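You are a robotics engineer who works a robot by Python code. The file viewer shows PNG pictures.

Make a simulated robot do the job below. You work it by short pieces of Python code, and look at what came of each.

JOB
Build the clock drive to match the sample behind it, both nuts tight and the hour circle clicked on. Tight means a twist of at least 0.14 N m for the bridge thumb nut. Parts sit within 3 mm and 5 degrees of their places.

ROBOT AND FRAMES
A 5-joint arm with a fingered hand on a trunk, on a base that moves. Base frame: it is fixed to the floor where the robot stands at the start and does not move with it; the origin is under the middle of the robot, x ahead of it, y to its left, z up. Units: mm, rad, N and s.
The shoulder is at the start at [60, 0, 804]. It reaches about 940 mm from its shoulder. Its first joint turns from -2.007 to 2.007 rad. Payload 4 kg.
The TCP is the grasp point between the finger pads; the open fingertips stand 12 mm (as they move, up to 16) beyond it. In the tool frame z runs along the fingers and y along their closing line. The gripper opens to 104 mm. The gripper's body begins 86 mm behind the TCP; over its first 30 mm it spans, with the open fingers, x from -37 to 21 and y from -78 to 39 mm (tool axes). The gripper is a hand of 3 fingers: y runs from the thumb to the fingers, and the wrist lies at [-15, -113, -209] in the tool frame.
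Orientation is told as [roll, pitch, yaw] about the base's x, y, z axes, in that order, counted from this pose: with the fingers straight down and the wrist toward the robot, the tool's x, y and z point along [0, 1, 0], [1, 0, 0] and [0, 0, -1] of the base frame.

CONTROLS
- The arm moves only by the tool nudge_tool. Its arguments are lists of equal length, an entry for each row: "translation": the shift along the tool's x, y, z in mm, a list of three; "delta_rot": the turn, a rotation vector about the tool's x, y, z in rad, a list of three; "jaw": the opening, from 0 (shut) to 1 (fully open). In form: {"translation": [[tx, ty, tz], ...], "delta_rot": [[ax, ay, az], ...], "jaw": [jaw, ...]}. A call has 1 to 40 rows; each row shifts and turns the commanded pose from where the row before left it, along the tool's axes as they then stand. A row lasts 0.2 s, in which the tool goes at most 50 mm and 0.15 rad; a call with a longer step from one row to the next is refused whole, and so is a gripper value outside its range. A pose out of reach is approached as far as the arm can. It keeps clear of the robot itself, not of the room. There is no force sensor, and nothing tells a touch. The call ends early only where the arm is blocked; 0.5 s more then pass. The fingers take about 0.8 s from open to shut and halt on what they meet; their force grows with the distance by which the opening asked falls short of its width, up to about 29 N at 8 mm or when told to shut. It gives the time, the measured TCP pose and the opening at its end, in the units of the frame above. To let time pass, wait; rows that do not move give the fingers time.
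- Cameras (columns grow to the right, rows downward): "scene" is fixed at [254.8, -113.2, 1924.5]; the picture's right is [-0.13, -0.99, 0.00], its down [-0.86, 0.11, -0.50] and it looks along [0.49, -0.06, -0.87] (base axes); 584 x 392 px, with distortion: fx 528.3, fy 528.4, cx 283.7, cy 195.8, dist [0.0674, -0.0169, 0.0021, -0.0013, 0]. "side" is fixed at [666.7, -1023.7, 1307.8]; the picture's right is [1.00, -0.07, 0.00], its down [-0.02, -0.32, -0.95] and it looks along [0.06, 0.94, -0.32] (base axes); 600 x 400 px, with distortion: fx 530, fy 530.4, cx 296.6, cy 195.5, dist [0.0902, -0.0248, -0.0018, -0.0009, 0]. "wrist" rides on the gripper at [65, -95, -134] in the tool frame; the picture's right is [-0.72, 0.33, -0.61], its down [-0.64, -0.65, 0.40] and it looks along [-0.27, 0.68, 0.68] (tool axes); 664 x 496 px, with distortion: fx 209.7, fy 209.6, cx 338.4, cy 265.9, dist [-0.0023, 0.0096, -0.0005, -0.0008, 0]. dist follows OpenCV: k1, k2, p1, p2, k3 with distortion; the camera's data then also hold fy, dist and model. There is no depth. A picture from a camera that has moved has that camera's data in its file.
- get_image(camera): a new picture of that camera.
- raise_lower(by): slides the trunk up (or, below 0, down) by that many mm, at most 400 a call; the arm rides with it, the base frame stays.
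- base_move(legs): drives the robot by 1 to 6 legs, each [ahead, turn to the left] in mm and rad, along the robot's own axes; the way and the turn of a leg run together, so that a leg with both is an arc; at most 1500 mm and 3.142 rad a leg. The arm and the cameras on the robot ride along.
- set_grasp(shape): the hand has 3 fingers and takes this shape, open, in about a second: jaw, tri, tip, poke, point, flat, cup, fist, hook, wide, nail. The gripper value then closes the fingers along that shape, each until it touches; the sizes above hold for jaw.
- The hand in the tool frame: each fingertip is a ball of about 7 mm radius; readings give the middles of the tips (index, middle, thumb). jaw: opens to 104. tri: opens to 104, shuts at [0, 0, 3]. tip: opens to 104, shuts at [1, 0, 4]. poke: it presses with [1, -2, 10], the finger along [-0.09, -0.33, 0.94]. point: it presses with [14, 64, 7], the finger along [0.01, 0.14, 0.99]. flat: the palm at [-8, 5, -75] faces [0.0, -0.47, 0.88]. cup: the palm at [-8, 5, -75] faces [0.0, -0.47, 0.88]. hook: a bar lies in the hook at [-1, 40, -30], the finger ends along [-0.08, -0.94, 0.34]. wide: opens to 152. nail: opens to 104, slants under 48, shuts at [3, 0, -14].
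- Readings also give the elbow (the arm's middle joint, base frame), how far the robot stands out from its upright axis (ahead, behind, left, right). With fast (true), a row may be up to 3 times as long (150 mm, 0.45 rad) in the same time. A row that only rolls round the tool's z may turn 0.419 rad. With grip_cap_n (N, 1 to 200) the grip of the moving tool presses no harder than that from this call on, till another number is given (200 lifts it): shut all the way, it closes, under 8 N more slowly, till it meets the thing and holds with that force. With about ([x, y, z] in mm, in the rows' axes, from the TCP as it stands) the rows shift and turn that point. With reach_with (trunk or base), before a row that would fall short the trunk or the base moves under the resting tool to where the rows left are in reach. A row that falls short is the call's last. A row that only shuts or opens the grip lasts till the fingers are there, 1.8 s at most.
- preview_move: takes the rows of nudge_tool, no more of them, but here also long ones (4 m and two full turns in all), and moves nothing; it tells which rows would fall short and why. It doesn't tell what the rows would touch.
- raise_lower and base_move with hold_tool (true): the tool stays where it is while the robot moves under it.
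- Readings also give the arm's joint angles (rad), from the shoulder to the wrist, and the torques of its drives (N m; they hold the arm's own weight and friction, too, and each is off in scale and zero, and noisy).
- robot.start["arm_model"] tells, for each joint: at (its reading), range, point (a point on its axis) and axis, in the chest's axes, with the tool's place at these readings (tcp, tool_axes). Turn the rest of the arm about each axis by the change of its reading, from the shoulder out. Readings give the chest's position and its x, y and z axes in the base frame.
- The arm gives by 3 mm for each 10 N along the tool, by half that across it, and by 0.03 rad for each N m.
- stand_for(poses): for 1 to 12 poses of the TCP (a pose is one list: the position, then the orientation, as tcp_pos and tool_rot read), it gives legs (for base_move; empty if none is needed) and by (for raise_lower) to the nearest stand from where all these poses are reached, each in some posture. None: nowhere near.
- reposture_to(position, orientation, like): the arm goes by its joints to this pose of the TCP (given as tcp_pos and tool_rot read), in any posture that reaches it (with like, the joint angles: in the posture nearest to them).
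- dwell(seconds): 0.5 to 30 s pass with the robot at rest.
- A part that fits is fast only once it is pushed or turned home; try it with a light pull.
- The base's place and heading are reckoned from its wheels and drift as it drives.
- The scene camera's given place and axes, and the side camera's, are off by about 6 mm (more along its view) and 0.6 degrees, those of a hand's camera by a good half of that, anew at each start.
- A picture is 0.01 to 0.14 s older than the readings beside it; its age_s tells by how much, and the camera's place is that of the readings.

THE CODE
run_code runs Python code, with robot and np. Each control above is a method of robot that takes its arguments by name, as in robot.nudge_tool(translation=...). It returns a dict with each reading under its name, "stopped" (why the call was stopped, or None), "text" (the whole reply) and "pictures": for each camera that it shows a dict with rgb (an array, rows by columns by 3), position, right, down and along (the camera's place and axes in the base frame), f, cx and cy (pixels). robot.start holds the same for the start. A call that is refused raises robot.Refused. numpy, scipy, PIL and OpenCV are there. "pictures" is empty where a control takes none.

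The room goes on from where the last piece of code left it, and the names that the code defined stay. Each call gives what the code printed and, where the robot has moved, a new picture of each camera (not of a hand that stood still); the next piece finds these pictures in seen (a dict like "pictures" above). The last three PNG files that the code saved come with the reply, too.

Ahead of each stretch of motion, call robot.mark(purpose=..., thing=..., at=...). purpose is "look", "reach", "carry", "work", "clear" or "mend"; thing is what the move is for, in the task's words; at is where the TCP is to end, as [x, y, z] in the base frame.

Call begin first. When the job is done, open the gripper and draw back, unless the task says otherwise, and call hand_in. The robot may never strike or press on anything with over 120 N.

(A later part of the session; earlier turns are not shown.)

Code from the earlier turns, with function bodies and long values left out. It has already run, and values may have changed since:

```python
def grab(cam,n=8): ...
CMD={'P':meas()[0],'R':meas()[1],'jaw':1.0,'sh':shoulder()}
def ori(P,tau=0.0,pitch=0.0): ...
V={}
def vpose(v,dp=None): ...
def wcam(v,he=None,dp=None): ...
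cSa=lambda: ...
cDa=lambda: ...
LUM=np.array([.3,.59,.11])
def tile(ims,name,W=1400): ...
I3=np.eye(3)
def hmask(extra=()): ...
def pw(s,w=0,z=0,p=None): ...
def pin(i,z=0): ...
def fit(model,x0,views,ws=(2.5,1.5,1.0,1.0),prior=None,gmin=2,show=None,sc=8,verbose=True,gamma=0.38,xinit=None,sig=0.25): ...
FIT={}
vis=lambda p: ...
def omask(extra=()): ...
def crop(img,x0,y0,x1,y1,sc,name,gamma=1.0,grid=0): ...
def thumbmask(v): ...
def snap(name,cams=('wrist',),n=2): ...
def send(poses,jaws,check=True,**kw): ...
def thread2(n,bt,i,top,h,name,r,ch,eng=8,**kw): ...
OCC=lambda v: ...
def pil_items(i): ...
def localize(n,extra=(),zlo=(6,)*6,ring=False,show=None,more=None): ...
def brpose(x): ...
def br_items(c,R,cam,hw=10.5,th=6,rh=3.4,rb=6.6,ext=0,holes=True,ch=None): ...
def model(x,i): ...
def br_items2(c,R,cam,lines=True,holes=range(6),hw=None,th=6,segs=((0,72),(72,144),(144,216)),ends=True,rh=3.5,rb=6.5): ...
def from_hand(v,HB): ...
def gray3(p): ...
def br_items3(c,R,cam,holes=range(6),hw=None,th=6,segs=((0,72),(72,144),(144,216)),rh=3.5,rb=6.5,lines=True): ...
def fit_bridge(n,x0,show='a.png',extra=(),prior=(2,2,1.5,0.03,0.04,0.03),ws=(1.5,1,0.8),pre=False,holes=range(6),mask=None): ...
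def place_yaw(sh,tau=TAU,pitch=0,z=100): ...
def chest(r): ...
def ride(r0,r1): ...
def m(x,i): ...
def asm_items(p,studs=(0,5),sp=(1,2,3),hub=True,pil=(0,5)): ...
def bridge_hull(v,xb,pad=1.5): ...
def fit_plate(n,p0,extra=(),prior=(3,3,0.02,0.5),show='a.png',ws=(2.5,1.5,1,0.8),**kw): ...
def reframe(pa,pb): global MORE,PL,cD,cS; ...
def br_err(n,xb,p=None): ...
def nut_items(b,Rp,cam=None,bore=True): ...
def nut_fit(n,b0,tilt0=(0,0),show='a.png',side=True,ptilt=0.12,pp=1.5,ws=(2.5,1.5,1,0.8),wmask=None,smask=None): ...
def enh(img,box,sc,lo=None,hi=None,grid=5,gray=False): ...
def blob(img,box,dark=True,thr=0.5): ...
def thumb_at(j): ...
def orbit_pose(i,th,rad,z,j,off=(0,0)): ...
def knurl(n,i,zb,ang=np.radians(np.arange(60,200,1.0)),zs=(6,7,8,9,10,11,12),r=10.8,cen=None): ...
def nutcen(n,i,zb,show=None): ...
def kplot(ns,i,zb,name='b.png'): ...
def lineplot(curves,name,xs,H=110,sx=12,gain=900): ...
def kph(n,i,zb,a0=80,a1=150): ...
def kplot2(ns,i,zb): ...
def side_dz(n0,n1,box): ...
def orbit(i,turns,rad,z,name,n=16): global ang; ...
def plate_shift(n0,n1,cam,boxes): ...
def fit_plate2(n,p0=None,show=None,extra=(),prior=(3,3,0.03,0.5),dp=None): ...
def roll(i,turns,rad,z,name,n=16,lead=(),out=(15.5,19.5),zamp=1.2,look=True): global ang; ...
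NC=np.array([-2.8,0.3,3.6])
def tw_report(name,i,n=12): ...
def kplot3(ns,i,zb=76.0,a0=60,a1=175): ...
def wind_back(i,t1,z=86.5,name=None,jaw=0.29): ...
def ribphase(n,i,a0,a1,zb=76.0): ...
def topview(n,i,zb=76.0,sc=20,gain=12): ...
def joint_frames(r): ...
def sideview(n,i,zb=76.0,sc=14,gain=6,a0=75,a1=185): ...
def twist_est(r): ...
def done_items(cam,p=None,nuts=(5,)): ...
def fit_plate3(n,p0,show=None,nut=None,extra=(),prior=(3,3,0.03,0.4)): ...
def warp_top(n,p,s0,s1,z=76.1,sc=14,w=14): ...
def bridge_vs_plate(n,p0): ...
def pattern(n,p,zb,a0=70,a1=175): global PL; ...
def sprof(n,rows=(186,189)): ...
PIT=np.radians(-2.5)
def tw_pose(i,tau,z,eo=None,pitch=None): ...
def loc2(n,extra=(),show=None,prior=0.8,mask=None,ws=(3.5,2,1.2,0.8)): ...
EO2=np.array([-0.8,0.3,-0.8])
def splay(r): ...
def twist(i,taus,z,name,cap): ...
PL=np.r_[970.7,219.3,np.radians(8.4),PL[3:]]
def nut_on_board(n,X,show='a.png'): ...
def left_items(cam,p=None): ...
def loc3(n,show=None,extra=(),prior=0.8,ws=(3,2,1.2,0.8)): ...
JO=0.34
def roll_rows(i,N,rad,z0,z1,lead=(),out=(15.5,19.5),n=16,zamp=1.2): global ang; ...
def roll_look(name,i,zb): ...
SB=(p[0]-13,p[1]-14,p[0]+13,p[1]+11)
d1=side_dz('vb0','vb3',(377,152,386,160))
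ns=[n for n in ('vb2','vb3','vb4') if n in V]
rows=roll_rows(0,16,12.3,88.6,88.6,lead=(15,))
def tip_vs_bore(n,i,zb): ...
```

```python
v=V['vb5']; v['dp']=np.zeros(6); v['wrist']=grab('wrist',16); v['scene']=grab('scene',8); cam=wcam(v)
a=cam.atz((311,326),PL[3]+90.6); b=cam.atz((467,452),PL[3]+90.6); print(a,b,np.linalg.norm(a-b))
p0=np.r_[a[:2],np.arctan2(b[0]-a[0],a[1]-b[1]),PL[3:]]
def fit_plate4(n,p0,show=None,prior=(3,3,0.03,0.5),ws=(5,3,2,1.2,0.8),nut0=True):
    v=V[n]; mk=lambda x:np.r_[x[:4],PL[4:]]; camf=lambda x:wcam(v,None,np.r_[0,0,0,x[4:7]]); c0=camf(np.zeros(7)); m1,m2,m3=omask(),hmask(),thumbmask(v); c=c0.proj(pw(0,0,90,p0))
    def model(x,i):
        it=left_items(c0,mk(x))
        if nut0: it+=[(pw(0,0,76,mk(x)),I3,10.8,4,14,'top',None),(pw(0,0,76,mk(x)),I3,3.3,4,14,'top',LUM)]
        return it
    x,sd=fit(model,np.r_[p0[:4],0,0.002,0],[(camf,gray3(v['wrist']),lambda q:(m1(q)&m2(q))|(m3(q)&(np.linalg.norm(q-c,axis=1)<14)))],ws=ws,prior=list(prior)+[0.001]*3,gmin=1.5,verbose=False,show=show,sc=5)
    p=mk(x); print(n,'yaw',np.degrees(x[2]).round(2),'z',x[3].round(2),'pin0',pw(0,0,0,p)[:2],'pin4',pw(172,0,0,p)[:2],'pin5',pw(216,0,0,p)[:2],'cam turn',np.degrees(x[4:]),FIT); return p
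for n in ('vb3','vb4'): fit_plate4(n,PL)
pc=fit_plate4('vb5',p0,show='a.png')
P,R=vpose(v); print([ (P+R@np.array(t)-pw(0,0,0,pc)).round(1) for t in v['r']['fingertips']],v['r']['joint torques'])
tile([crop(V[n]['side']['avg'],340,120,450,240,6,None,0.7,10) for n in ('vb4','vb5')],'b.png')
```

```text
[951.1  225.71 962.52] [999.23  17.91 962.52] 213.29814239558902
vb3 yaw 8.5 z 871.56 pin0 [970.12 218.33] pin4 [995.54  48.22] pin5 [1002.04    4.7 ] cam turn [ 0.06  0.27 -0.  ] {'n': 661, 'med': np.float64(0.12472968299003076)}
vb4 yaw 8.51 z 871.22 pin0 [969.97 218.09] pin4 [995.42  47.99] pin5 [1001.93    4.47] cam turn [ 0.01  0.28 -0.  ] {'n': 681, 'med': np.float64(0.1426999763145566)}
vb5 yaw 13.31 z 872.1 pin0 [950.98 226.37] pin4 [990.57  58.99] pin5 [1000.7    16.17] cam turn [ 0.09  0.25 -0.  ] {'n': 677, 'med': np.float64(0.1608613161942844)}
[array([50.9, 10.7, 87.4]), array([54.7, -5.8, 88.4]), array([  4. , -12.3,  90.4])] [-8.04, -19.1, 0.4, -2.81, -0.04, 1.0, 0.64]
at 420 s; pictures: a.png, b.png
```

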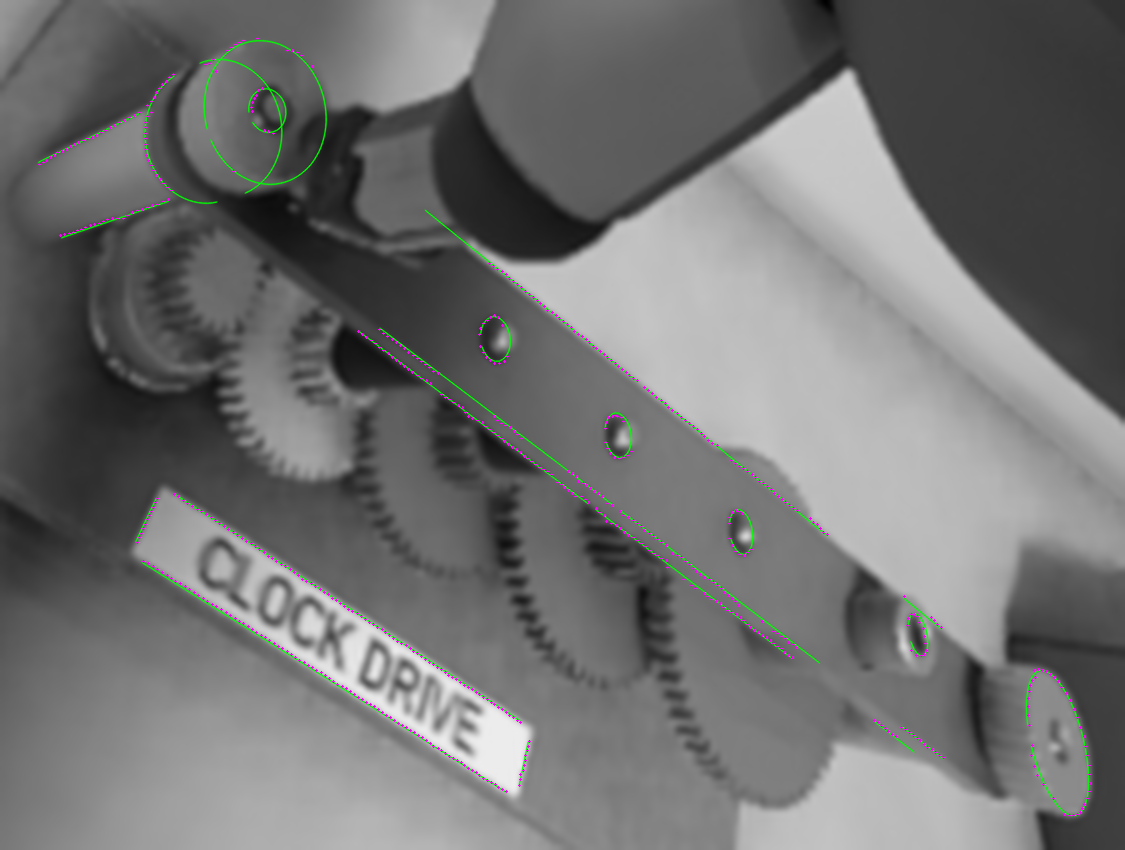

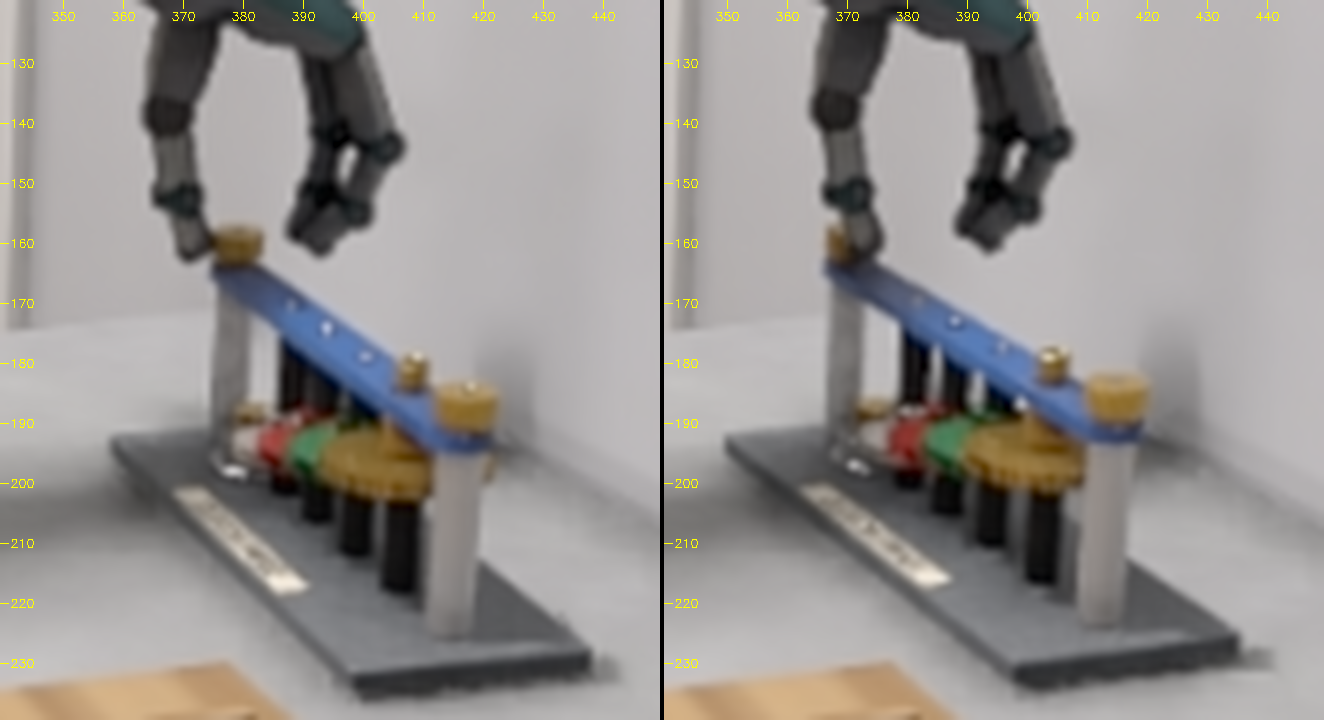

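```python
print(CMD)
v=snap('m0',('wrist','side','scene'),n=8)
r=v['r']; print(r['text'])
print(list(V.keys())[-30:])
from PIL import Image
```

```text
{'P': array([975.3 , 224.76, 963.95]), 'R': array([[-0.26,  0.97,  0.  ],
       [ 0.97,  0.26,  0.  ],
       [ 0.  ,  0.  , -1.  ]]), 'jaw': np.float64(0.34), 'sh': array([ 276.45,   24.68, 1318.6 ]), 'tau': 0.0, 'pitch': 0.0}
time_s: 420.4
tcp_pos: [980.0, 225.9, 963.3]
tool_rot: [0.0, -0.007, 0.259]
gripper_width: 37.5
shape: jaw
fingertips: [[5.8, 24.8, 4.9], [-11.1, 24.3, 3.9], [-4.4, -26.4, 1.5]]
joint angles: [0.297, 1.246, 0.0, 1.086, 0.0, 0.155, -0.002]
joint torques: [-8.04, -19.1, 0.4, -2.81, -0.04, 1.0, 0.64]
elbow: [597.0, 108.6, 1390.3]
joints allow a turn about the tool's z of: [0.0, 0.0]
trunk travel left (down, up): [-831.0, 159.0]
robot x, y, heading: [223.0, -3.4, 0.554]
stands out: [822.0, 286.0, 326.0, 326.0]
chest position: [226.0, -8.1, 1318.6]
chest axes: [[0.85, 0.5267, -0.0004], [-0.5267, 0.85, 0.0007], [0.0006, -0.0004, 1.0]]
['tx5', 'ty0', 'ty1', 'ty2', 'ty3', 'ty4', 'ty5', 'tz0', 'tz1', 'ua0', 'uac', 'ua1', 'ua2', 'ua3', 'ua4', 'ua5', 'ub0', 'va0', 'va1', 'va2', 'va3', 'va4', 'va5', 'vb0', 'vb1', 'vb2', 'vb3', 'vb4', 'vb5', 'm0']
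at 420 s; pictures: none, as the robot has not moved
```

```python
v=V['m0']
Image.fromarray(v['wrist']['rgb']).resize((1328,992),Image.LANCZOS).save('a.png')
c=cSa(); print(c.proj(pw(0,0,90,pc))); d=cDa(); print(d.proj(pw(0,0,90,pc)))
q=d.proj(pw(100,0,50,pc)).astype(int); q2=c.proj(pw(100,0,50,pc)).astype(int); print(q,q2)
q=q.ravel(); q2=q2.ravel()
tile([enh(v['side']['avg'],(q[0]-60,q[1]-70,q[0]+60,q[1]+50),6,grid=0),enh(v['scene']['avg'],(q2[0]-70,q2[1]-50,q2[0]+70,q2[1]+50),5,grid=0)],'b.png',W=1500)
```

```text
[ 86.   162.88]
[370.66 157.49]
[388 185] [136 159]
at 420 s; pictures: a.png, b.png
```

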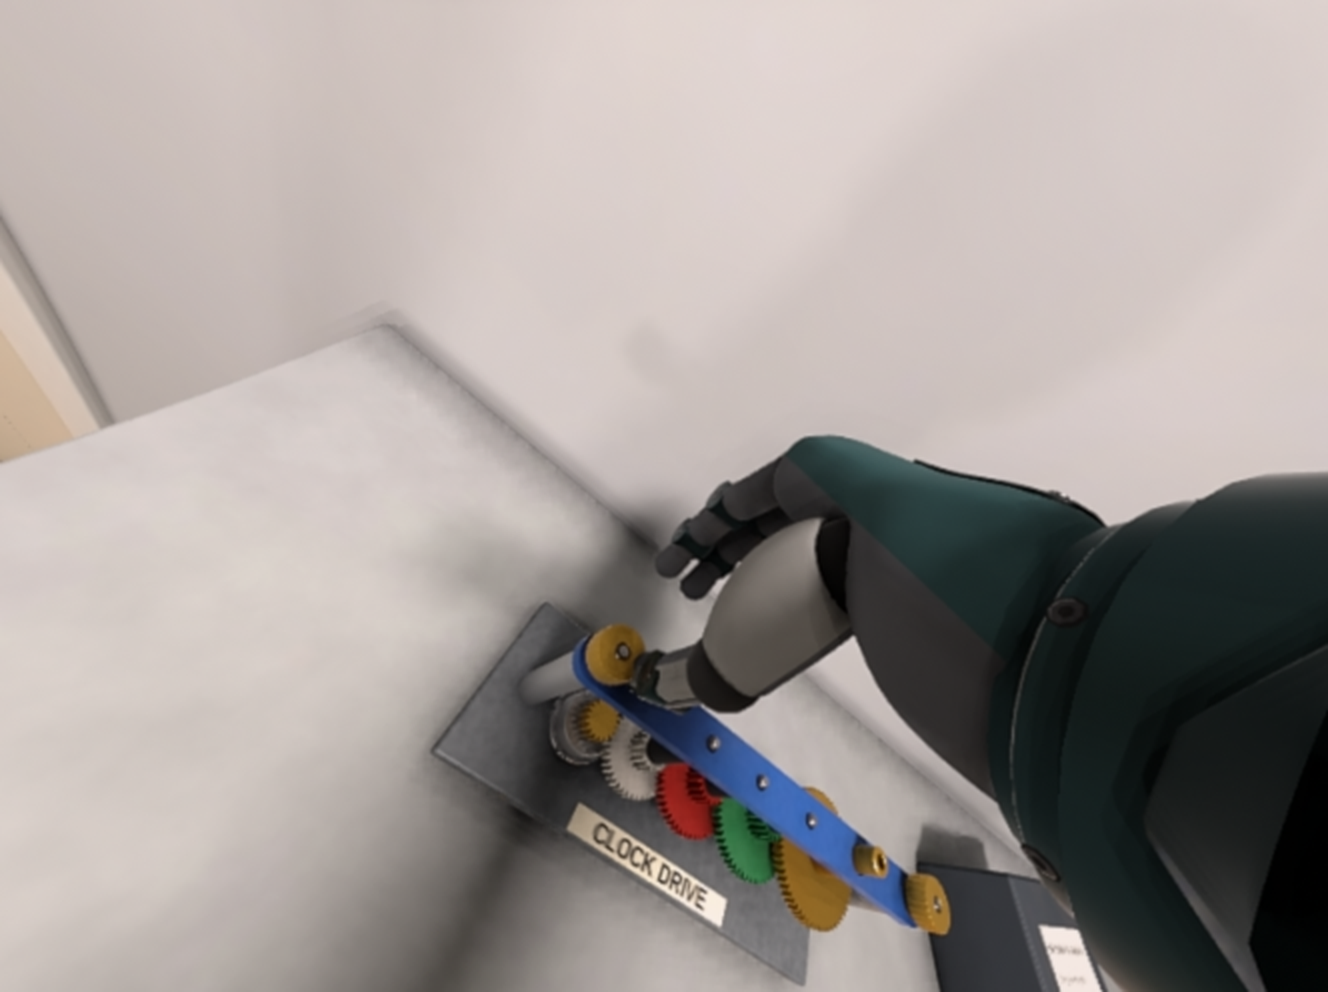

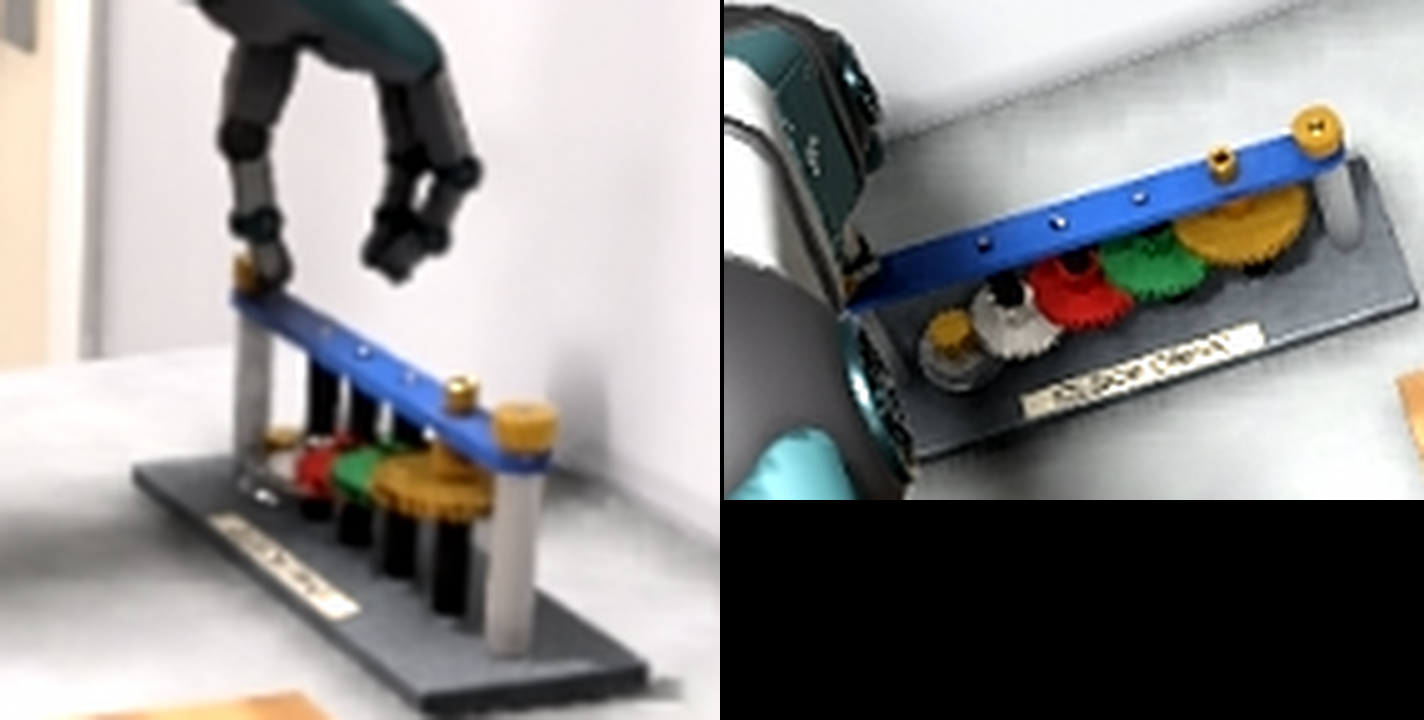

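```python
PL=np.r_[pc[:3],PL[3:]]
print(PIT,EO2,NC)
t0=np.radians(-13)
H,_=tw_pose(0,t0,106)
print(H)
robot.mark(purpose='mend',thing='left thumb nut',at=H.round().tolist())
P=CMD['P']
pts=[P+[2,-5,0.5],P+[3,-10,3],P+[2,-12,11],P+[-4,-10,19],0.5*(P+[-4,-10,19]+H)+[0,0,1],H+[2,-1,0.5],H]
us=[0,0,0,0.2,0.55,0.9,1]
poses=[(p,ori(p,t0*u,PIT*u)) for p,u in zip(pts,us)]
r=send(poses,[0.34,0.34,0.34,0.33,0.32,0.30,0.30]); CMD['tau']=t0; CMD['pitch']=PIT
v=snap('wa0',('wrist','side'),n=12); print(r['fingertips'],r['joint torques'])
pc=fit_plate4('wa0',PL,show='a.png')
```

```text
-0.04363323129985824 [-0.8  0.3 -0.8] [-2.8  0.3  3.6]
[949.52 228.83 981.58]
t 422.4 tcp [951.3 227.6 980.2] err [ 1.78 -1.23 -1.38] rot err(deg) [-0.5   0.03  0.47] w 31.5 stop None
[[6.9, 22.0, 3.8], [-11.1, 22.3, 3.7], [0.4, -24.2, 3.2]] [-0.24, -21.69, 0.27, -6.82, -0.04, -0.69, 0.09]
wa0 yaw 13.21 z 871.74 pin0 [950.66 226.05] pin4 [989.97  58.6 ] pin5 [1000.03   15.77] cam turn [0.01 0.19 0.  ] {'n': 712, 'med': np.float64(0.11331581907682801)}
at 422 s; pictures: scene, wrist, side, a.png
```

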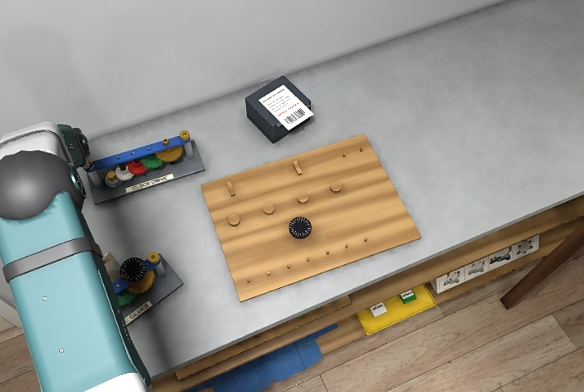

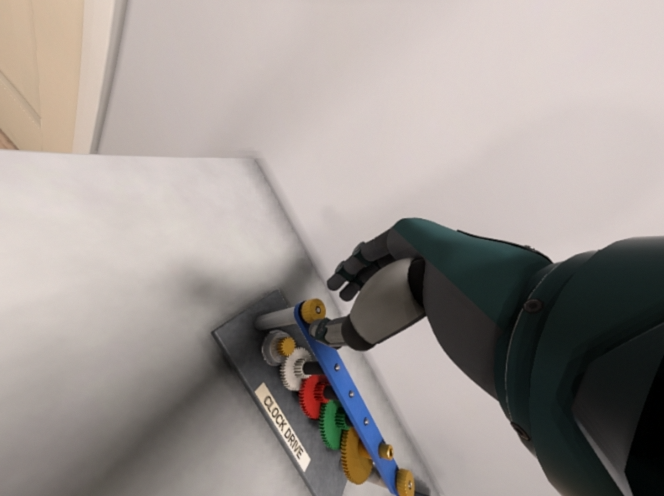

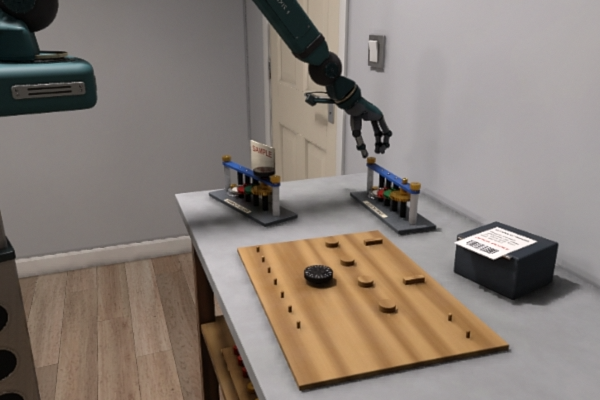

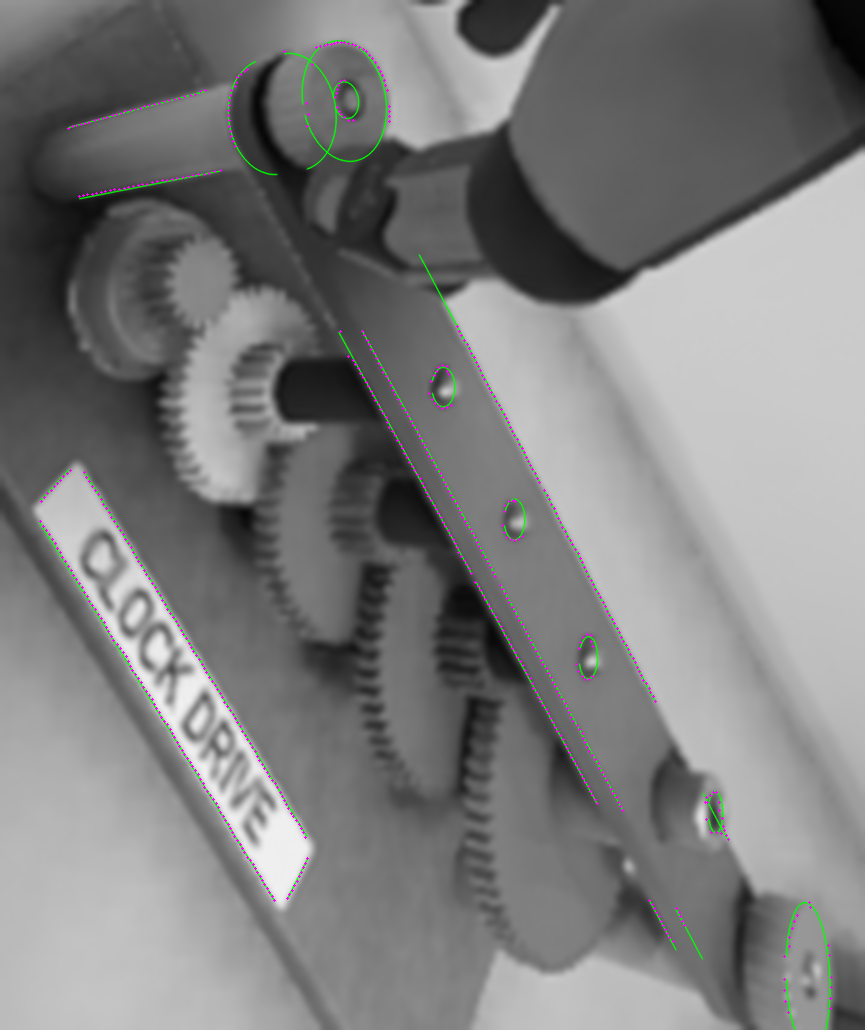

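```python
PL=np.r_[pc[:3],PL[3:]]
loc2_right=loc2; loc2=loc3
EO2=np.array([0.4,-0.4,-0.6])
G,RG=tw_pose(0,t0,86.5)
robot.mark(purpose='reach',thing='left thumb nut',at=G.round().tolist())
poses=[tw_pose(0,t0,z) for z in (100,93,88.5,86.5)]
r=send(poses,[0.30,0.30,0.29,0.29])
v=tw_report('wa1',0,n=16)
```

```text
t 423.6 tcp [950.9 228.9 961.1] err [ 2.9  -0.3  -0.78] rot err(deg) [-0.37  0.09  0.51] w 30.7 stop None
loc wa1 [-1.   -0.41  0.66] [ 0.02  0.2  -0.02] n 704 med 0.10 err [ 1.72 -0.66 -0.97]
 t 423.6 yaw 32.1 tips tool [[6.9, 22.0, 3.8], [-10.6, 22.1, 4.3], [-0.4, -22.9, 3.0]] 
  r [24.3 24.3 22.3] ang [  53.   11. -152.] z [84.9 88.2 85. ] centre [ 1.31 -0.26 86.12] 
  torques [-0.34, -21.86, 0.33, -6.73, -0.03, -0.7, 0.07]
at 424 s; pictures: scene, wrist, side
```

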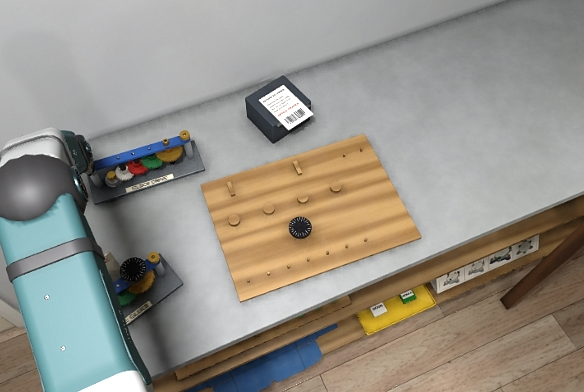

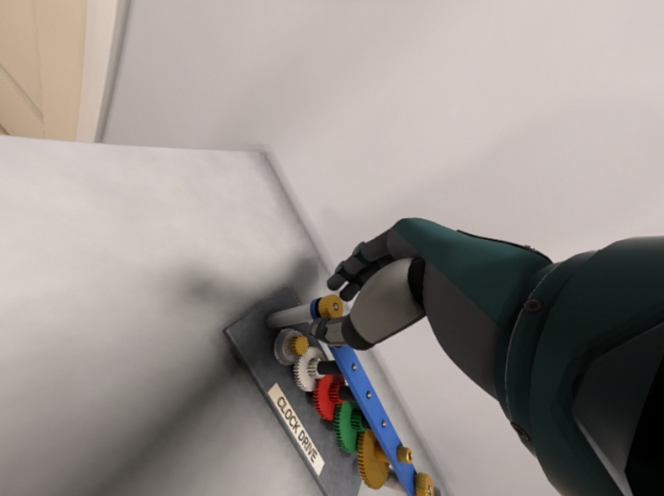

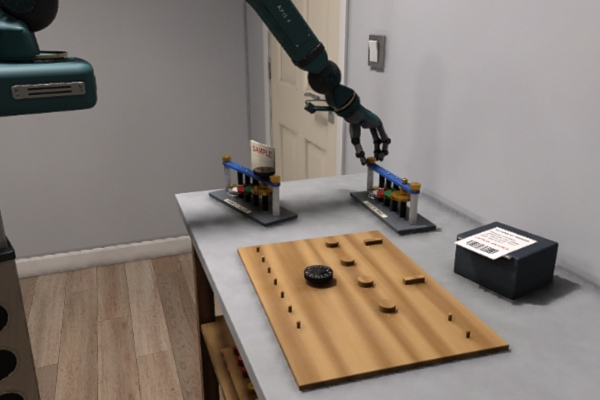

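```python
EO2=np.array([1.4,-0.55,-0.9])
robot.mark(purpose='work',thing='left thumb nut',at=tw_pose(0,np.radians(9),85.6)[0].round().tolist())
ok=twist(0,[-7,-1],85.4,'wb',22)
```

```text
loc wbc [-0.4  -0.3  -0.15] [ 0.07  0.21 -0.01] n 682 med 0.10 err [ 0.52  0.15 -1.2 ]
 t 425.0 yaw 32.2 tips tool [[5.6, 12.0, 4.3], [-11.1, 14.4, 3.8], [0.5, -15.1, 2.6]] 
  r [14.6 15.3 16.4] ang [  71.    5. -164.] z [83.1 87.4 84.6] centre [-0.9   0.71 85.08] 
  torques [1.0, -22.65, 0.13, -7.26, -0.04, -1.25, 0.01]
  M 0.008
loc wb1 [-0.63 -0.66 -0.73] [0.04 0.24 0.  ] n 646 med 0.10 err [ 0.56  0.56 -1.48]
 t 425.7 yaw 25.2 tips tool [[7.9, 10.8, 3.9], [-11.1, 14.4, 3.8], [0.5, -14.9, 2.6]] 
  r [15.8 15.4 16.2] ang [  74.   -1. -172.] z [84.  86.5 85.1] centre [-0.84  1.11 85.12] 
  torques [2.35, -23.23, 0.26, -8.46, -0.05, -1.52, -0.06]
  M 0.007
SPLAY [[7.9, 8.7, 2.9], [-9.9, 14.6, 3.7], [-1.2, -15.2, 3.3]] 0.075
at 429 s; pictures: scene, wrist, side
```

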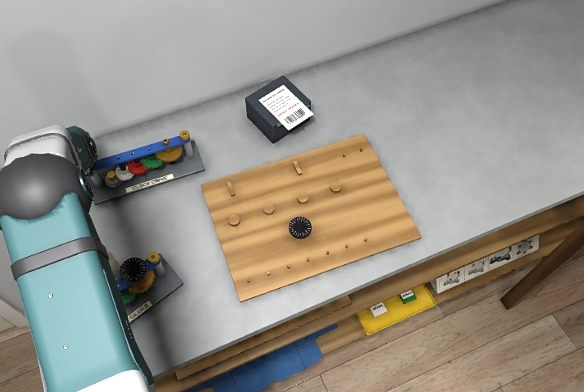

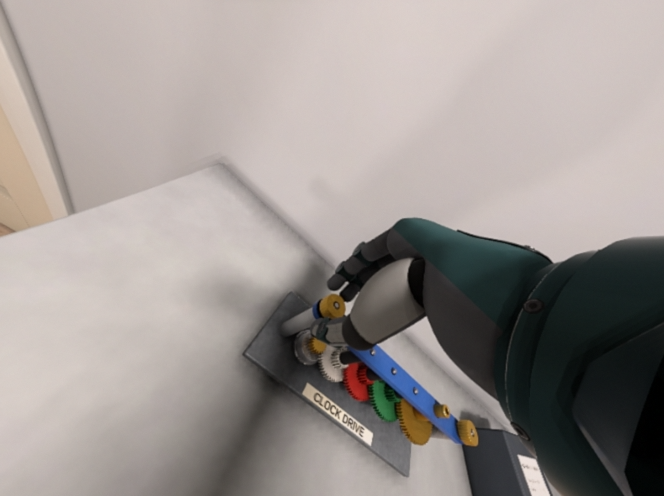

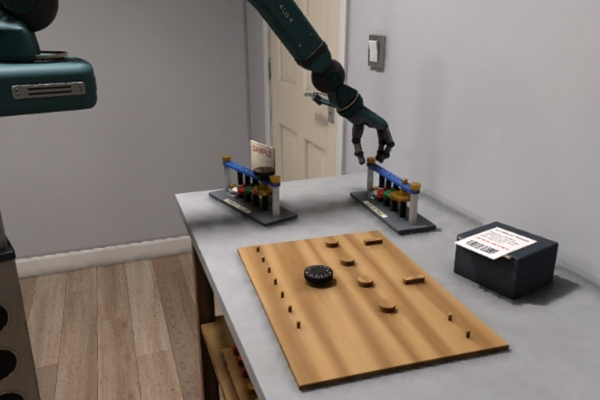

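```python
v=tw_report('wb2',0,n=16)
pc=fit_plate4('wb2',PL)
names=[n for n in V if n[:2] in('tv','tw','tx','ty','tz','ua','ub','wa','wb') ]
for n in V:
    if n in names or n[:1]=='t':
        vv=V[n]; r=vv['r']
        if r['gripper_width']<26 or n in ('ua0','wa1','ub0'):
            P,R=vpose(vv); Pc,Rc=vv['cmd']
            print(n,r['time_s'],'yaw %.1f'%np.degrees(np.arctan2(R[1,1],R[0,1])),r['fingertips'],r['joint torques'],'err',(P-Pc).round(1),'M',twist_est(r))
```

```text
loc wb2 [-0.06  0.61 -0.37] [0.03 0.21 0.01] n 578 med 0.10 err [ 1.15 -0.51 -0.91]
 t 428.7 yaw 16.8 tips tool [[6.2, 22.1, 4.0], [-10.8, 21.5, 4.5], [-0.4, -22.2, 3.2]] 
  r [23.4 22.4 22.9] ang [  40.   -4. -170.] z [86.1 85.8 85.1] centre [-0.27  0.04 85.68] 
  torques [0.54, -22.19, 0.15, -6.05, -0.04, -0.82, 0.0]
wb2 yaw 13.16 z 872.36 pin0 [950.89 225.27] pin4 [990.05  57.79] pin5 [1000.06   14.94] cam turn [-0.01  0.18  0.  ] {'n': 631, 'med': np.float64(0.12887787556690605)}
tw1 338.1 yaw 18.1 [[5.7, 19.2, 4.2], [-11.2, 14.0, 4.4], [-0.3, -21.6, 2.6]] [0.18, -21.44, 0.27, -6.39, -0.07, -0.25, 0.04] err [-0.7  0.3 -0.3] M -0.007
tw2 339.1 yaw 11.8 [[5.7, 13.0, 2.5], [-10.7, 14.2, 3.3], [0.0, -15.0, 1.7]] [0.68, -22.48, 0.32, -7.3, -0.05, -0.78, 0.04] err [-0.7  0.9 -1. ] M 0.025
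tw3 339.9 yaw 5.1 [[5.7, 13.0, 2.5], [-10.9, 13.3, 2.9], [-1.1, -15.4, 2.3]] [1.33, -22.99, 0.37, -7.73, -0.04, -1.11, -0.02] err [-0.4  1.3 -1.5] M -0.008
tw4 340.7 yaw -2.0 [[6.1, 11.8, 3.4], [-11.3, 12.2, 3.7], [0.3, -16.2, 2.3]] [2.46, -23.67, 0.2, -7.81, -0.05, -0.75, -0.04] err [-0.   1.3 -1.3] M 0.039
tw5 341.4 yaw -8.7 [[6.1, 11.8, 3.4], [-11.3, 12.2, 3.7], [0.3, -16.2, 2.3]] [3.28, -24.55, 0.2, -7.79, -0.04, -1.19, 0.01] err [ 0.5  0.8 -2.2] M 0.155
tw6 342.0 yaw -15.3 [[6.1, 11.8, 3.4], [-12.2, 12.2, 2.8], [0.3, -16.2, 2.3]] [3.24, -23.96, 0.27, -7.61, -0.05, -1.27, 0.05] err [ 0.7  0.6 -2.5] M 0.202
tw7 342.8 yaw -21.9 [[6.1, 11.8, 3.4], [-11.7, 12.2, 3.6], [-1.8, -15.3, 3.0]] [2.47, -23.32, 0.23, -8.02, -0.06, -1.16, 0.07] err [ 0.8  0.6 -2. ] M 0.178
tx1 347.2 yaw 18.3 [[4.6, 12.8, 2.6], [-12.6, 12.9, 3.3], [0.2, -15.5, 1.6]] [0.75, -23.79, 0.27, -7.45, -0.04, -1.12, 0.01] err [-0.5  1.1 -1.1] M -0.008
tx2 348.1 yaw 10.5 [[6.0, 12.4, 2.9], [-11.4, 12.9, 4.4], [-0.7, -16.2, 1.1]] [1.47, -23.12, 0.34, -6.81, -0.08, -0.85, -0.06] err [ 0.1  2.1 -1.5] M -0.049
tx3 348.9 yaw 2.5 [[7.2, 10.3, 2.8], [-12.2, 12.9, 4.3], [-3.2, -15.9, 1.6]] [2.01, -23.16, 0.42, -7.02, -0.05, -0.94, 0.07] err [ 0.2  2.1 -1.8] M 0.148
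tx4 349.7 yaw -6.1 [[6.4, 11.5, 3.6], [-12.3, 13.4, 3.8], [-1.2, -15.1, 1.8]] [1.81, -23.9, 0.2, -8.22, -0.05, -1.05, 0.09] err [ 0.3  1.3 -1.7] M 0.16
tx5 350.5 yaw -14.4 [[6.4, 11.5, 3.6], [-12.7, 12.4, 3.0], [-1.2, -15.1, 1.8]] [2.32, -24.37, 0.28, -7.76, -0.07, -1.17, 0.06] err [ 0.1  0.6 -2.2] M 0.155
ty1 355.3 yaw 17.2 [[4.7, 14.3, 4.2], [-11.2, 12.9, 2.8], [0.6, -14.7, 1.6]] [0.93, -24.38, 0.38, -7.64, -0.04, -1.09, -0.06] err [-0.2  0.5 -1.2] M -0.084
ty2 356.2 yaw 6.5 [[9.2, 7.6, 2.4], [-11.6, 11.1, 3.6], [-2.5, -13.3, 1.4]] [0.86, -24.27, 0.34, -8.17, -0.08, -1.09, -0.02] err [-1.2  1.1 -1.7] M -0.039
ty3 357.2 yaw -0.5 [[5.2, 5.3, 3.5], [-11.3, 7.0, 3.3], [7.0, 0.9, -1.9]] [3.58, -21.77, 0.36, -5.48, -0.05, 0.39, -0.14] err [8.2 2.8 0.9] M -0.013
ty4 358.1 yaw -9.9 [[6.0, 5.7, 4.1], [-9.0, 4.1, 2.7], [5.2, 1.3, -1.3]] [0.58, -19.24, 0.23, -3.34, -0.03, 1.32, -0.16] err [ 9.7  1.3 -1.2] M -0.232
ty5 359.0 yaw -18.5 [[6.0, 5.7, 4.1], [-9.0, 4.1, 2.7], [3.1, 1.5, -0.8]] [-1.08, -20.3, 0.4, -3.28, -0.05, 0.78, -0.01] err [ 7.7 -0.5 -4.9] M -0.151
tz0 359.0 yaw -18.3 [[6.0, 5.7, 4.1], [-9.0, 4.1, 2.7], [3.1, 1.5, -0.8]] [-1.08, -20.3, 0.4, -3.28, -0.05, 0.78, -0.01] err [ 4.9 -0.7  1.9] M -0.151
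ua0 362.4 yaw 12.9 [[6.2, 21.1, 2.9], [-11.2, 21.9, 2.9], [0.1, -19.9, 2.2]] [-0.03, -22.15, 0.37, -7.09, -0.04, -0.75, 0.05] err [-1.   0.1 -1. ] M -0.008
uac 363.7 yaw 12.8 [[5.7, 12.3, 3.2], [-11.9, 14.3, 3.3], [1.6, -13.8, 1.8]] [-0.25, -24.15, 0.33, -7.94, -0.06, -1.44, 0.06] err [-1.8 -0.1 -1.6] M -0.01
ua1 364.3 yaw 7.1 [[5.8, 10.8, 3.7], [-11.9, 14.3, 3.3], [0.1, -14.0, 2.9]] [0.56, -23.82, 0.31, -8.71, -0.04, -1.59, -0.04] err [-1.7  0.4 -2.1] M -0.083
ua2 364.8 yaw 1.8 [[6.0, 9.6, 2.4], [-11.9, 14.3, 3.3], [-2.4, -14.3, 1.5]] [2.45, -24.04, 0.12, -8.97, -0.06, -1.78, -0.01] err [-1.7  1.  -2.4] M 0.076
ua3 365.4 yaw -3.6 [[6.2, 9.4, 2.4], [-10.9, 15.0, 3.0], [-2.4, -14.3, 1.5]] [3.6, -24.53, 0.3, -9.5, -0.05, -1.82, 0.07] err [-1.5  2.  -2.2] M 0.25
ua4 366.0 yaw -8.8 [[6.2, 9.4, 2.4], [-10.9, 15.0, 3.0], [0.0, -14.2, 2.4]] [4.48, -25.08, 0.21, -9.34, -0.04, -1.68, -0.02] err [-1.5  2.1 -2.2] M 0.195
ua5 366.6 yaw -14.0 [[5.4, 9.8, 2.7], [-10.9, 15.0, 3.0], [-0.3, -14.1, 1.4]] [4.75, -25.63, 0.18, -9.81, -0.05, -2.07, 0.13] err [-1.4  2.4 -2.3] M 0.399
ub0 368.7 yaw -19.3 [[6.5, 21.2, 3.2], [-11.4, 22.2, 3.8], [0.0, -24.1, 3.1]] [-0.01, -22.37, 0.32, -6.88, -0.05, -0.79, 0.04] err [-0.1 -0.3 -0.7] M -0.02
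wa1 423.6 yaw 32.1 [[6.9, 22.0, 3.8], [-10.6, 22.1, 4.3], [-0.4, -22.9, 3.0]] [-0.34, -21.86, 0.33, -6.73, -0.03, -0.7, 0.07] err [ 1.7 -0.7 -1. ] M -0.003
wbc 425.0 yaw 32.2 [[5.6, 12.0, 4.3], [-11.1, 14.4, 3.8], [0.5, -15.1, 2.6]] [1.0, -22.65, 0.13, -7.26, -0.04, -1.25, 0.01] err [ 0.5  0.1 -1.2] M 0.008
wb1 425.7 yaw 25.2 [[7.9, 10.8, 3.9], [-11.1, 14.4, 3.8], [0.5, -14.9, 2.6]] [2.35, -23.23, 0.26, -8.46, -0.05, -1.52, -0.06] err [ 0.6  0.6 -1.5] M 0.007
at 429 s; pictures: none, as the robot has not moved
```

```python
NC=np.array([-1.5,0.3,3.6])
EO2=np.array([1.2,-0.3,-0.9])
robot.mark(purpose='work',thing='left thumb nut',at=tw_pose(0,np.radians(-14),85.8)[0].round().tolist())
v=wind_back(0,np.radians(-14),85.8,'wc0')
def nut_in_tool(v,i=0,z=85.5):
    P,R=vpose(v); return R.T@(pin(i,z)-P)
for n in ['wa1','wbc','wb1','wb2','wc0']: print(n,nut_in_tool(V[n]))
```

```text
loc wc0 [-0.52 -0.31 -0.81] [ 0.08  0.2  -0.05] n 704 med 0.11 err [ 0.54 -1.73 -1.11]
 t 431.0 yaw 33.5 tips tool [[6.2, 22.1, 4.0], [-10.8, 21.5, 4.5], [-0.2, -23.8, 3.3]] 
  r [21.6 22.2 25.4] ang [  51.    7. -148.] z [84.4 87.9 84.4] centre [-0.66 -1.42 85.59] 
  torques [-0.44, -21.98, 0.21, -5.95, -0.04, -0.71, 0.08]
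wa1 [-1.78 -0.7   3.95]
wbc [-3.94  0.7   3.45]
wb1 [-4.2  0.6  3.4]
wb2 [-2.92  0.54  3.79]
wc0 [-0.66  1.63  3.55]
at 431 s; pictures: scene, wrist, side
```

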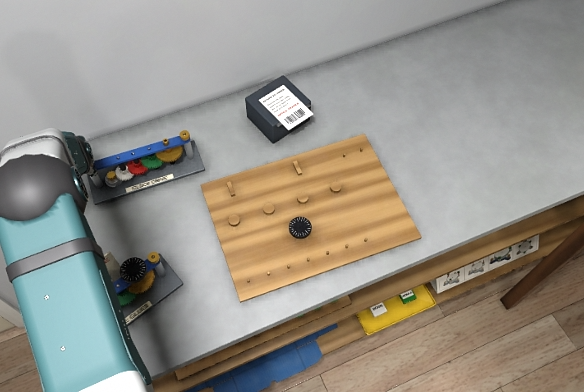

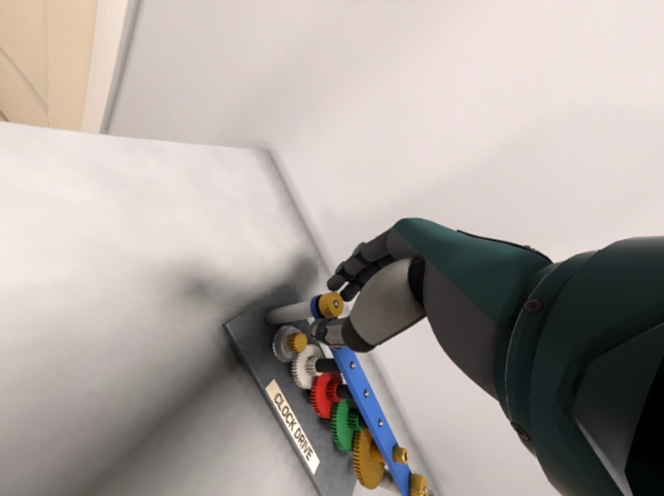

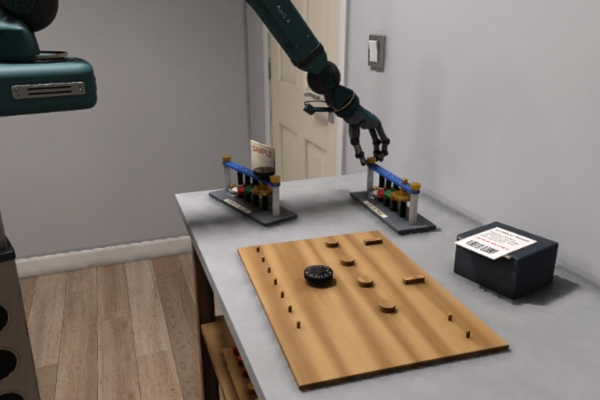

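```python
EO2=np.array([0.7,-0.55,-0.9])
robot.mark(purpose='work',thing='left thumb nut',at=tw_pose(0,np.radians(8),86)[0].round().tolist())
ok=twist(0,[-8,-2,3,8],85.8,'wd',22)
for n in V:
    if n[:2]=='wd': print(n,nut_in_tool(V[n]))
```

```text
loc wdc [-0.49 -0.21 -0.43] [ 0.07  0.21 -0.05] n 706 med 0.10 err [ 0.18 -1.46 -0.45]
 t 432.5 yaw 33.5 tips tool [[6.6, 14.6, 2.6], [-11.0, 14.0, 3.0], [0.0, -14.8, 1.7]] 
  r [15.4 15.8 16.2] ang [  63.   -4. -152.] z [85.9 89.7 87. ] centre [-0.52 -0.9  86.25] 
  torques [0.96, -21.54, 0.33, -7.07, -0.06, -0.87, -0.01]
  M -0.02
loc wd1 [-0.48 -0.6  -0.45] [ 0.03  0.24 -0.01] n 656 med 0.11 err [ 0.06 -0.59 -0.88]
 t 433.4 yaw 26.2 tips tool [[6.5, 14.4, 3.4], [-11.0, 14.0, 3.0], [-1.3, -14.8, 2.3]] 
  r [15.8 15.9 15.7] ang [  57.   -9. -156.] z [85.8 88.6 86.8] centre [-0.65 -0.04 86.12] 
  torques [1.14, -22.26, 0.34, -6.4, -0.03, -0.97, 0.01]
  M 0.017
loc wd2 [ 0.28 -0.16  0.18] [ 0.07  0.2  -0.04] n 602 med 0.10 err [ 0.22 -0.52 -1.  ]
 t 434.2 yaw 18.3 tips tool [[5.9, 13.9, 3.1], [-11.0, 14.0, 3.0], [-2.8, -15.4, 2.0]] 
  r [15.2 16.1 16.2] ang [  48.  -17. -158.] z [86.8 87.5 87. ] centre [-0.48  0.03 86.  ] 
  torques [1.42, -23.36, 0.27, -8.43, -0.06, -1.42, 0.1]
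  M 0.147
loc wd3 [-0.11 -0.58  0.32] [ 0.03  0.2  -0.02] n 558 med 0.11 err [ 0.21  0.23 -0.88]
 t 435.2 yaw 11.5 tips tool [[6.3, 12.5, 2.9], [-11.0, 14.0, 3.0], [-0.3, -14.9, 2.2]] 
  r [14.6 15.9 15.7] ang [  48.  -21. -176.] z [87.8 86.8 86.9] centre [-0.48  0.79 86.12] 
  torques [1.81, -22.55, 0.18, -7.91, -0.06, -1.43, 0.12]
  M 0.198
loc wd4 [-0.5  0.4  0. ] [-0.04  0.18 -0.01] n 465 med 0.12 err [ 0.26  1.22 -0.31]
 t 436.0 yaw 5.2 tips tool [[6.3, 12.5, 2.9], [-11.0, 14.0, 3.0], [-0.2, -14.8, 2.1]] 
  r [15.1 15.5 15.7] ang [ 44. -25. 175.] z [89.  86.5 87.7] centre [-0.45  1.76 86.69] 
  torques [3.39, -23.39, 0.29, -7.08, -0.03, -1.21, 0.05]
  M 0.212
wdc [-0.86  1.2   4.26]
wd1 [-1.66  0.87  4.27]
wd2 [-1.65  0.72  4.12]
wd3 [-2.4   0.59  4.18]
wd4 [-3.44  0.54  4.54]
at 436 s; pictures: scene, wrist, side
```

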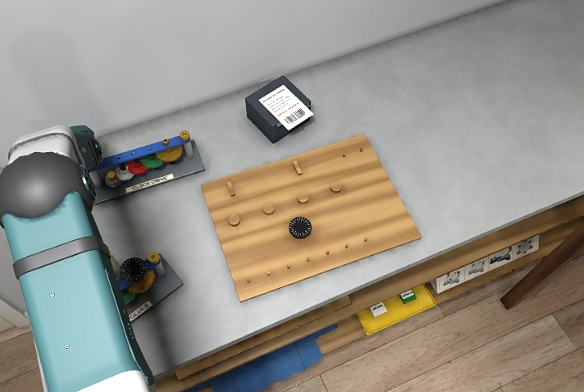

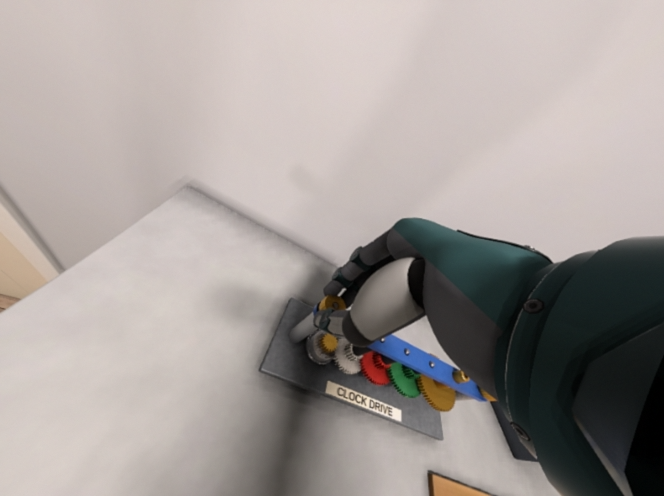

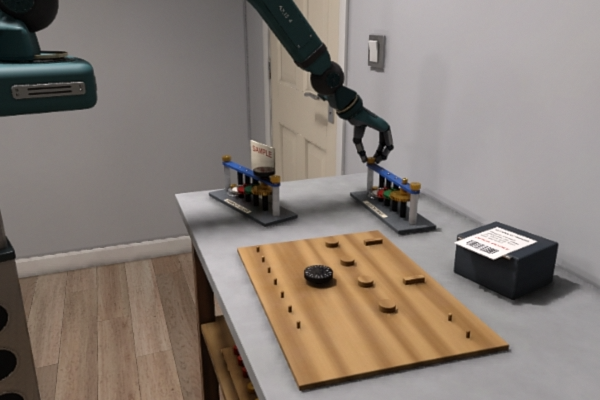

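```python
v=wind_back(0,np.radians(-12),85.3,'we0'); print(nut_in_tool(v))
```

```text
loc we0 [-0.79  0.43 -0.65] [ 0.07  0.15 -0.05] n 688 med 0.10 err [ 1.24 -1.64 -0.31]
 t 438.4 yaw 31.2 tips tool [[4.7, 22.5, 4.1], [-11.2, 21.7, 3.1], [-0.2, -22.3, 3.2]] 
  r [22.6 23.7 22.7] ang [  43.    5. -149.] z [85.  89.3 85.1] centre [ 0.53 -1.1  85.89] 
  torques [0.36, -21.36, 0.21, -6.66, -0.06, -0.71, 0.06]
[-0.23  0.4   3.73]
at 438 s; pictures: scene, wrist, side
```

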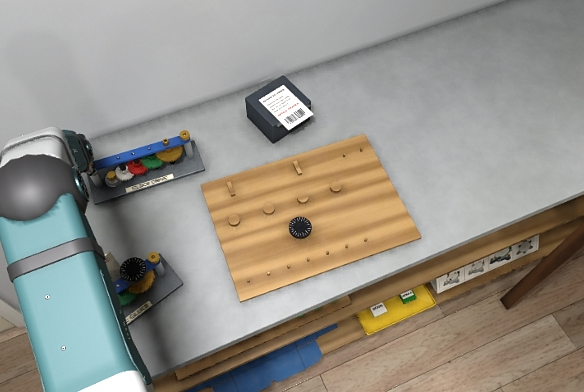

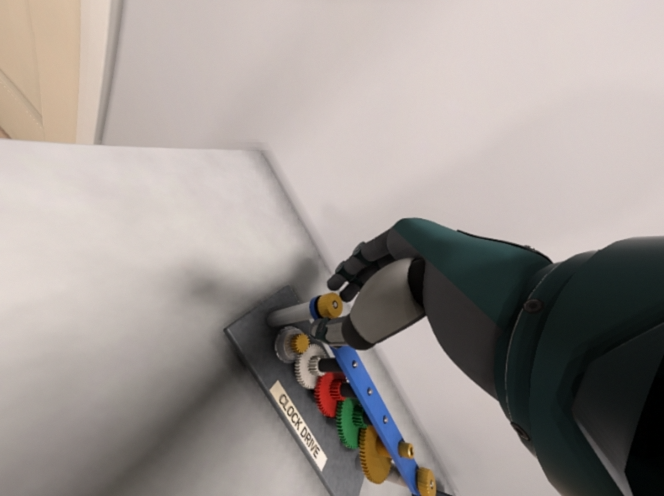

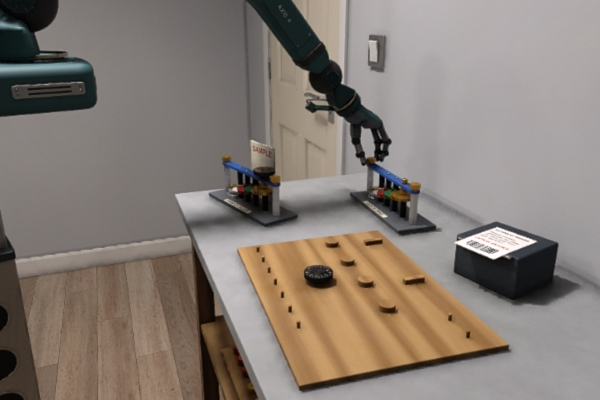

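```python
EO2=np.array([0.95,-1.0,-0.4])
robot.mark(purpose='work',thing='left thumb nut',at=tw_pose(0,np.radians(8),85.3)[0].round().tolist())
ok=twist(0,[-6,-1,4,8],85.0,'wf',24)
for n in V:
    if n[:2]=='wf': print(n,nut_in_tool(V[n]))
```

```text
loc wfc [-0.53  0.55 -0.33] [ 0.06  0.19 -0.03] n 680 med 0.10 err [ 0.28 -1.28 -0.9 ]
 t 439.9 yaw 31.1 tips tool [[5.7, 14.3, 3.0], [-11.5, 12.8, 3.9], [0.0, -14.9, 1.2]] 
  r [15.2 15.2 16.1] ang [  60.   -9. -156.] z [84.2 86.7 85.9] centre [-0.69 -0.27 84.48] 
  torques [-0.13, -22.61, 0.26, -6.85, -0.04, -1.0, 0.06]
  M -0.002
loc wf1 [-0.21  0.22 -0.35] [ 0.07  0.22 -0.02] n 641 med 0.11 err [ 0.22 -0.48 -1.25]
 t 440.8 yaw 23.7 tips tool [[6.7, 12.4, 3.0], [-11.0, 12.8, 3.2], [-1.6, -14.9, 1.9]] 
  r [14.7 14.8 15.7] ang [  61.  -12. -159.] z [84.7 86.4 85.5] centre [-0.72  0.53 84.45] 
  torques [0.78, -23.56, 0.33, -7.98, -0.06, -1.4, 0.03]
  M 0.019
loc wf2 [ 0.29  0.07 -0.12] [ 0.08  0.22 -0.06] n 584 med 0.11 err [ 0.5   0.13 -1.38]
 t 441.7 yaw 17.0 tips tool [[6.7, 12.4, 3.0], [-11.0, 12.8, 3.2], [-1.6, -14.9, 1.9]] 
  r [15.2 14.9 15.4] ang [  55.  -17. -167.] z [85.3 85.4 85.4] centre [-0.45  1.13 84.32] 
  torques [1.95, -24.73, 0.25, -8.45, -0.04, -1.66, 0.1]
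  M 0.182
SPLAY [[6.0, 7.9, 1.9], [-10.4, 8.8, 3.4], [8.6, -6.4, 1.5]] 0.015
wfc [-1.82  1.08  2.66]
wf1 [-2.37  0.8   2.66]
wf2 [-2.73  0.45  2.45]
at 444 s; pictures: scene, wrist, side
```

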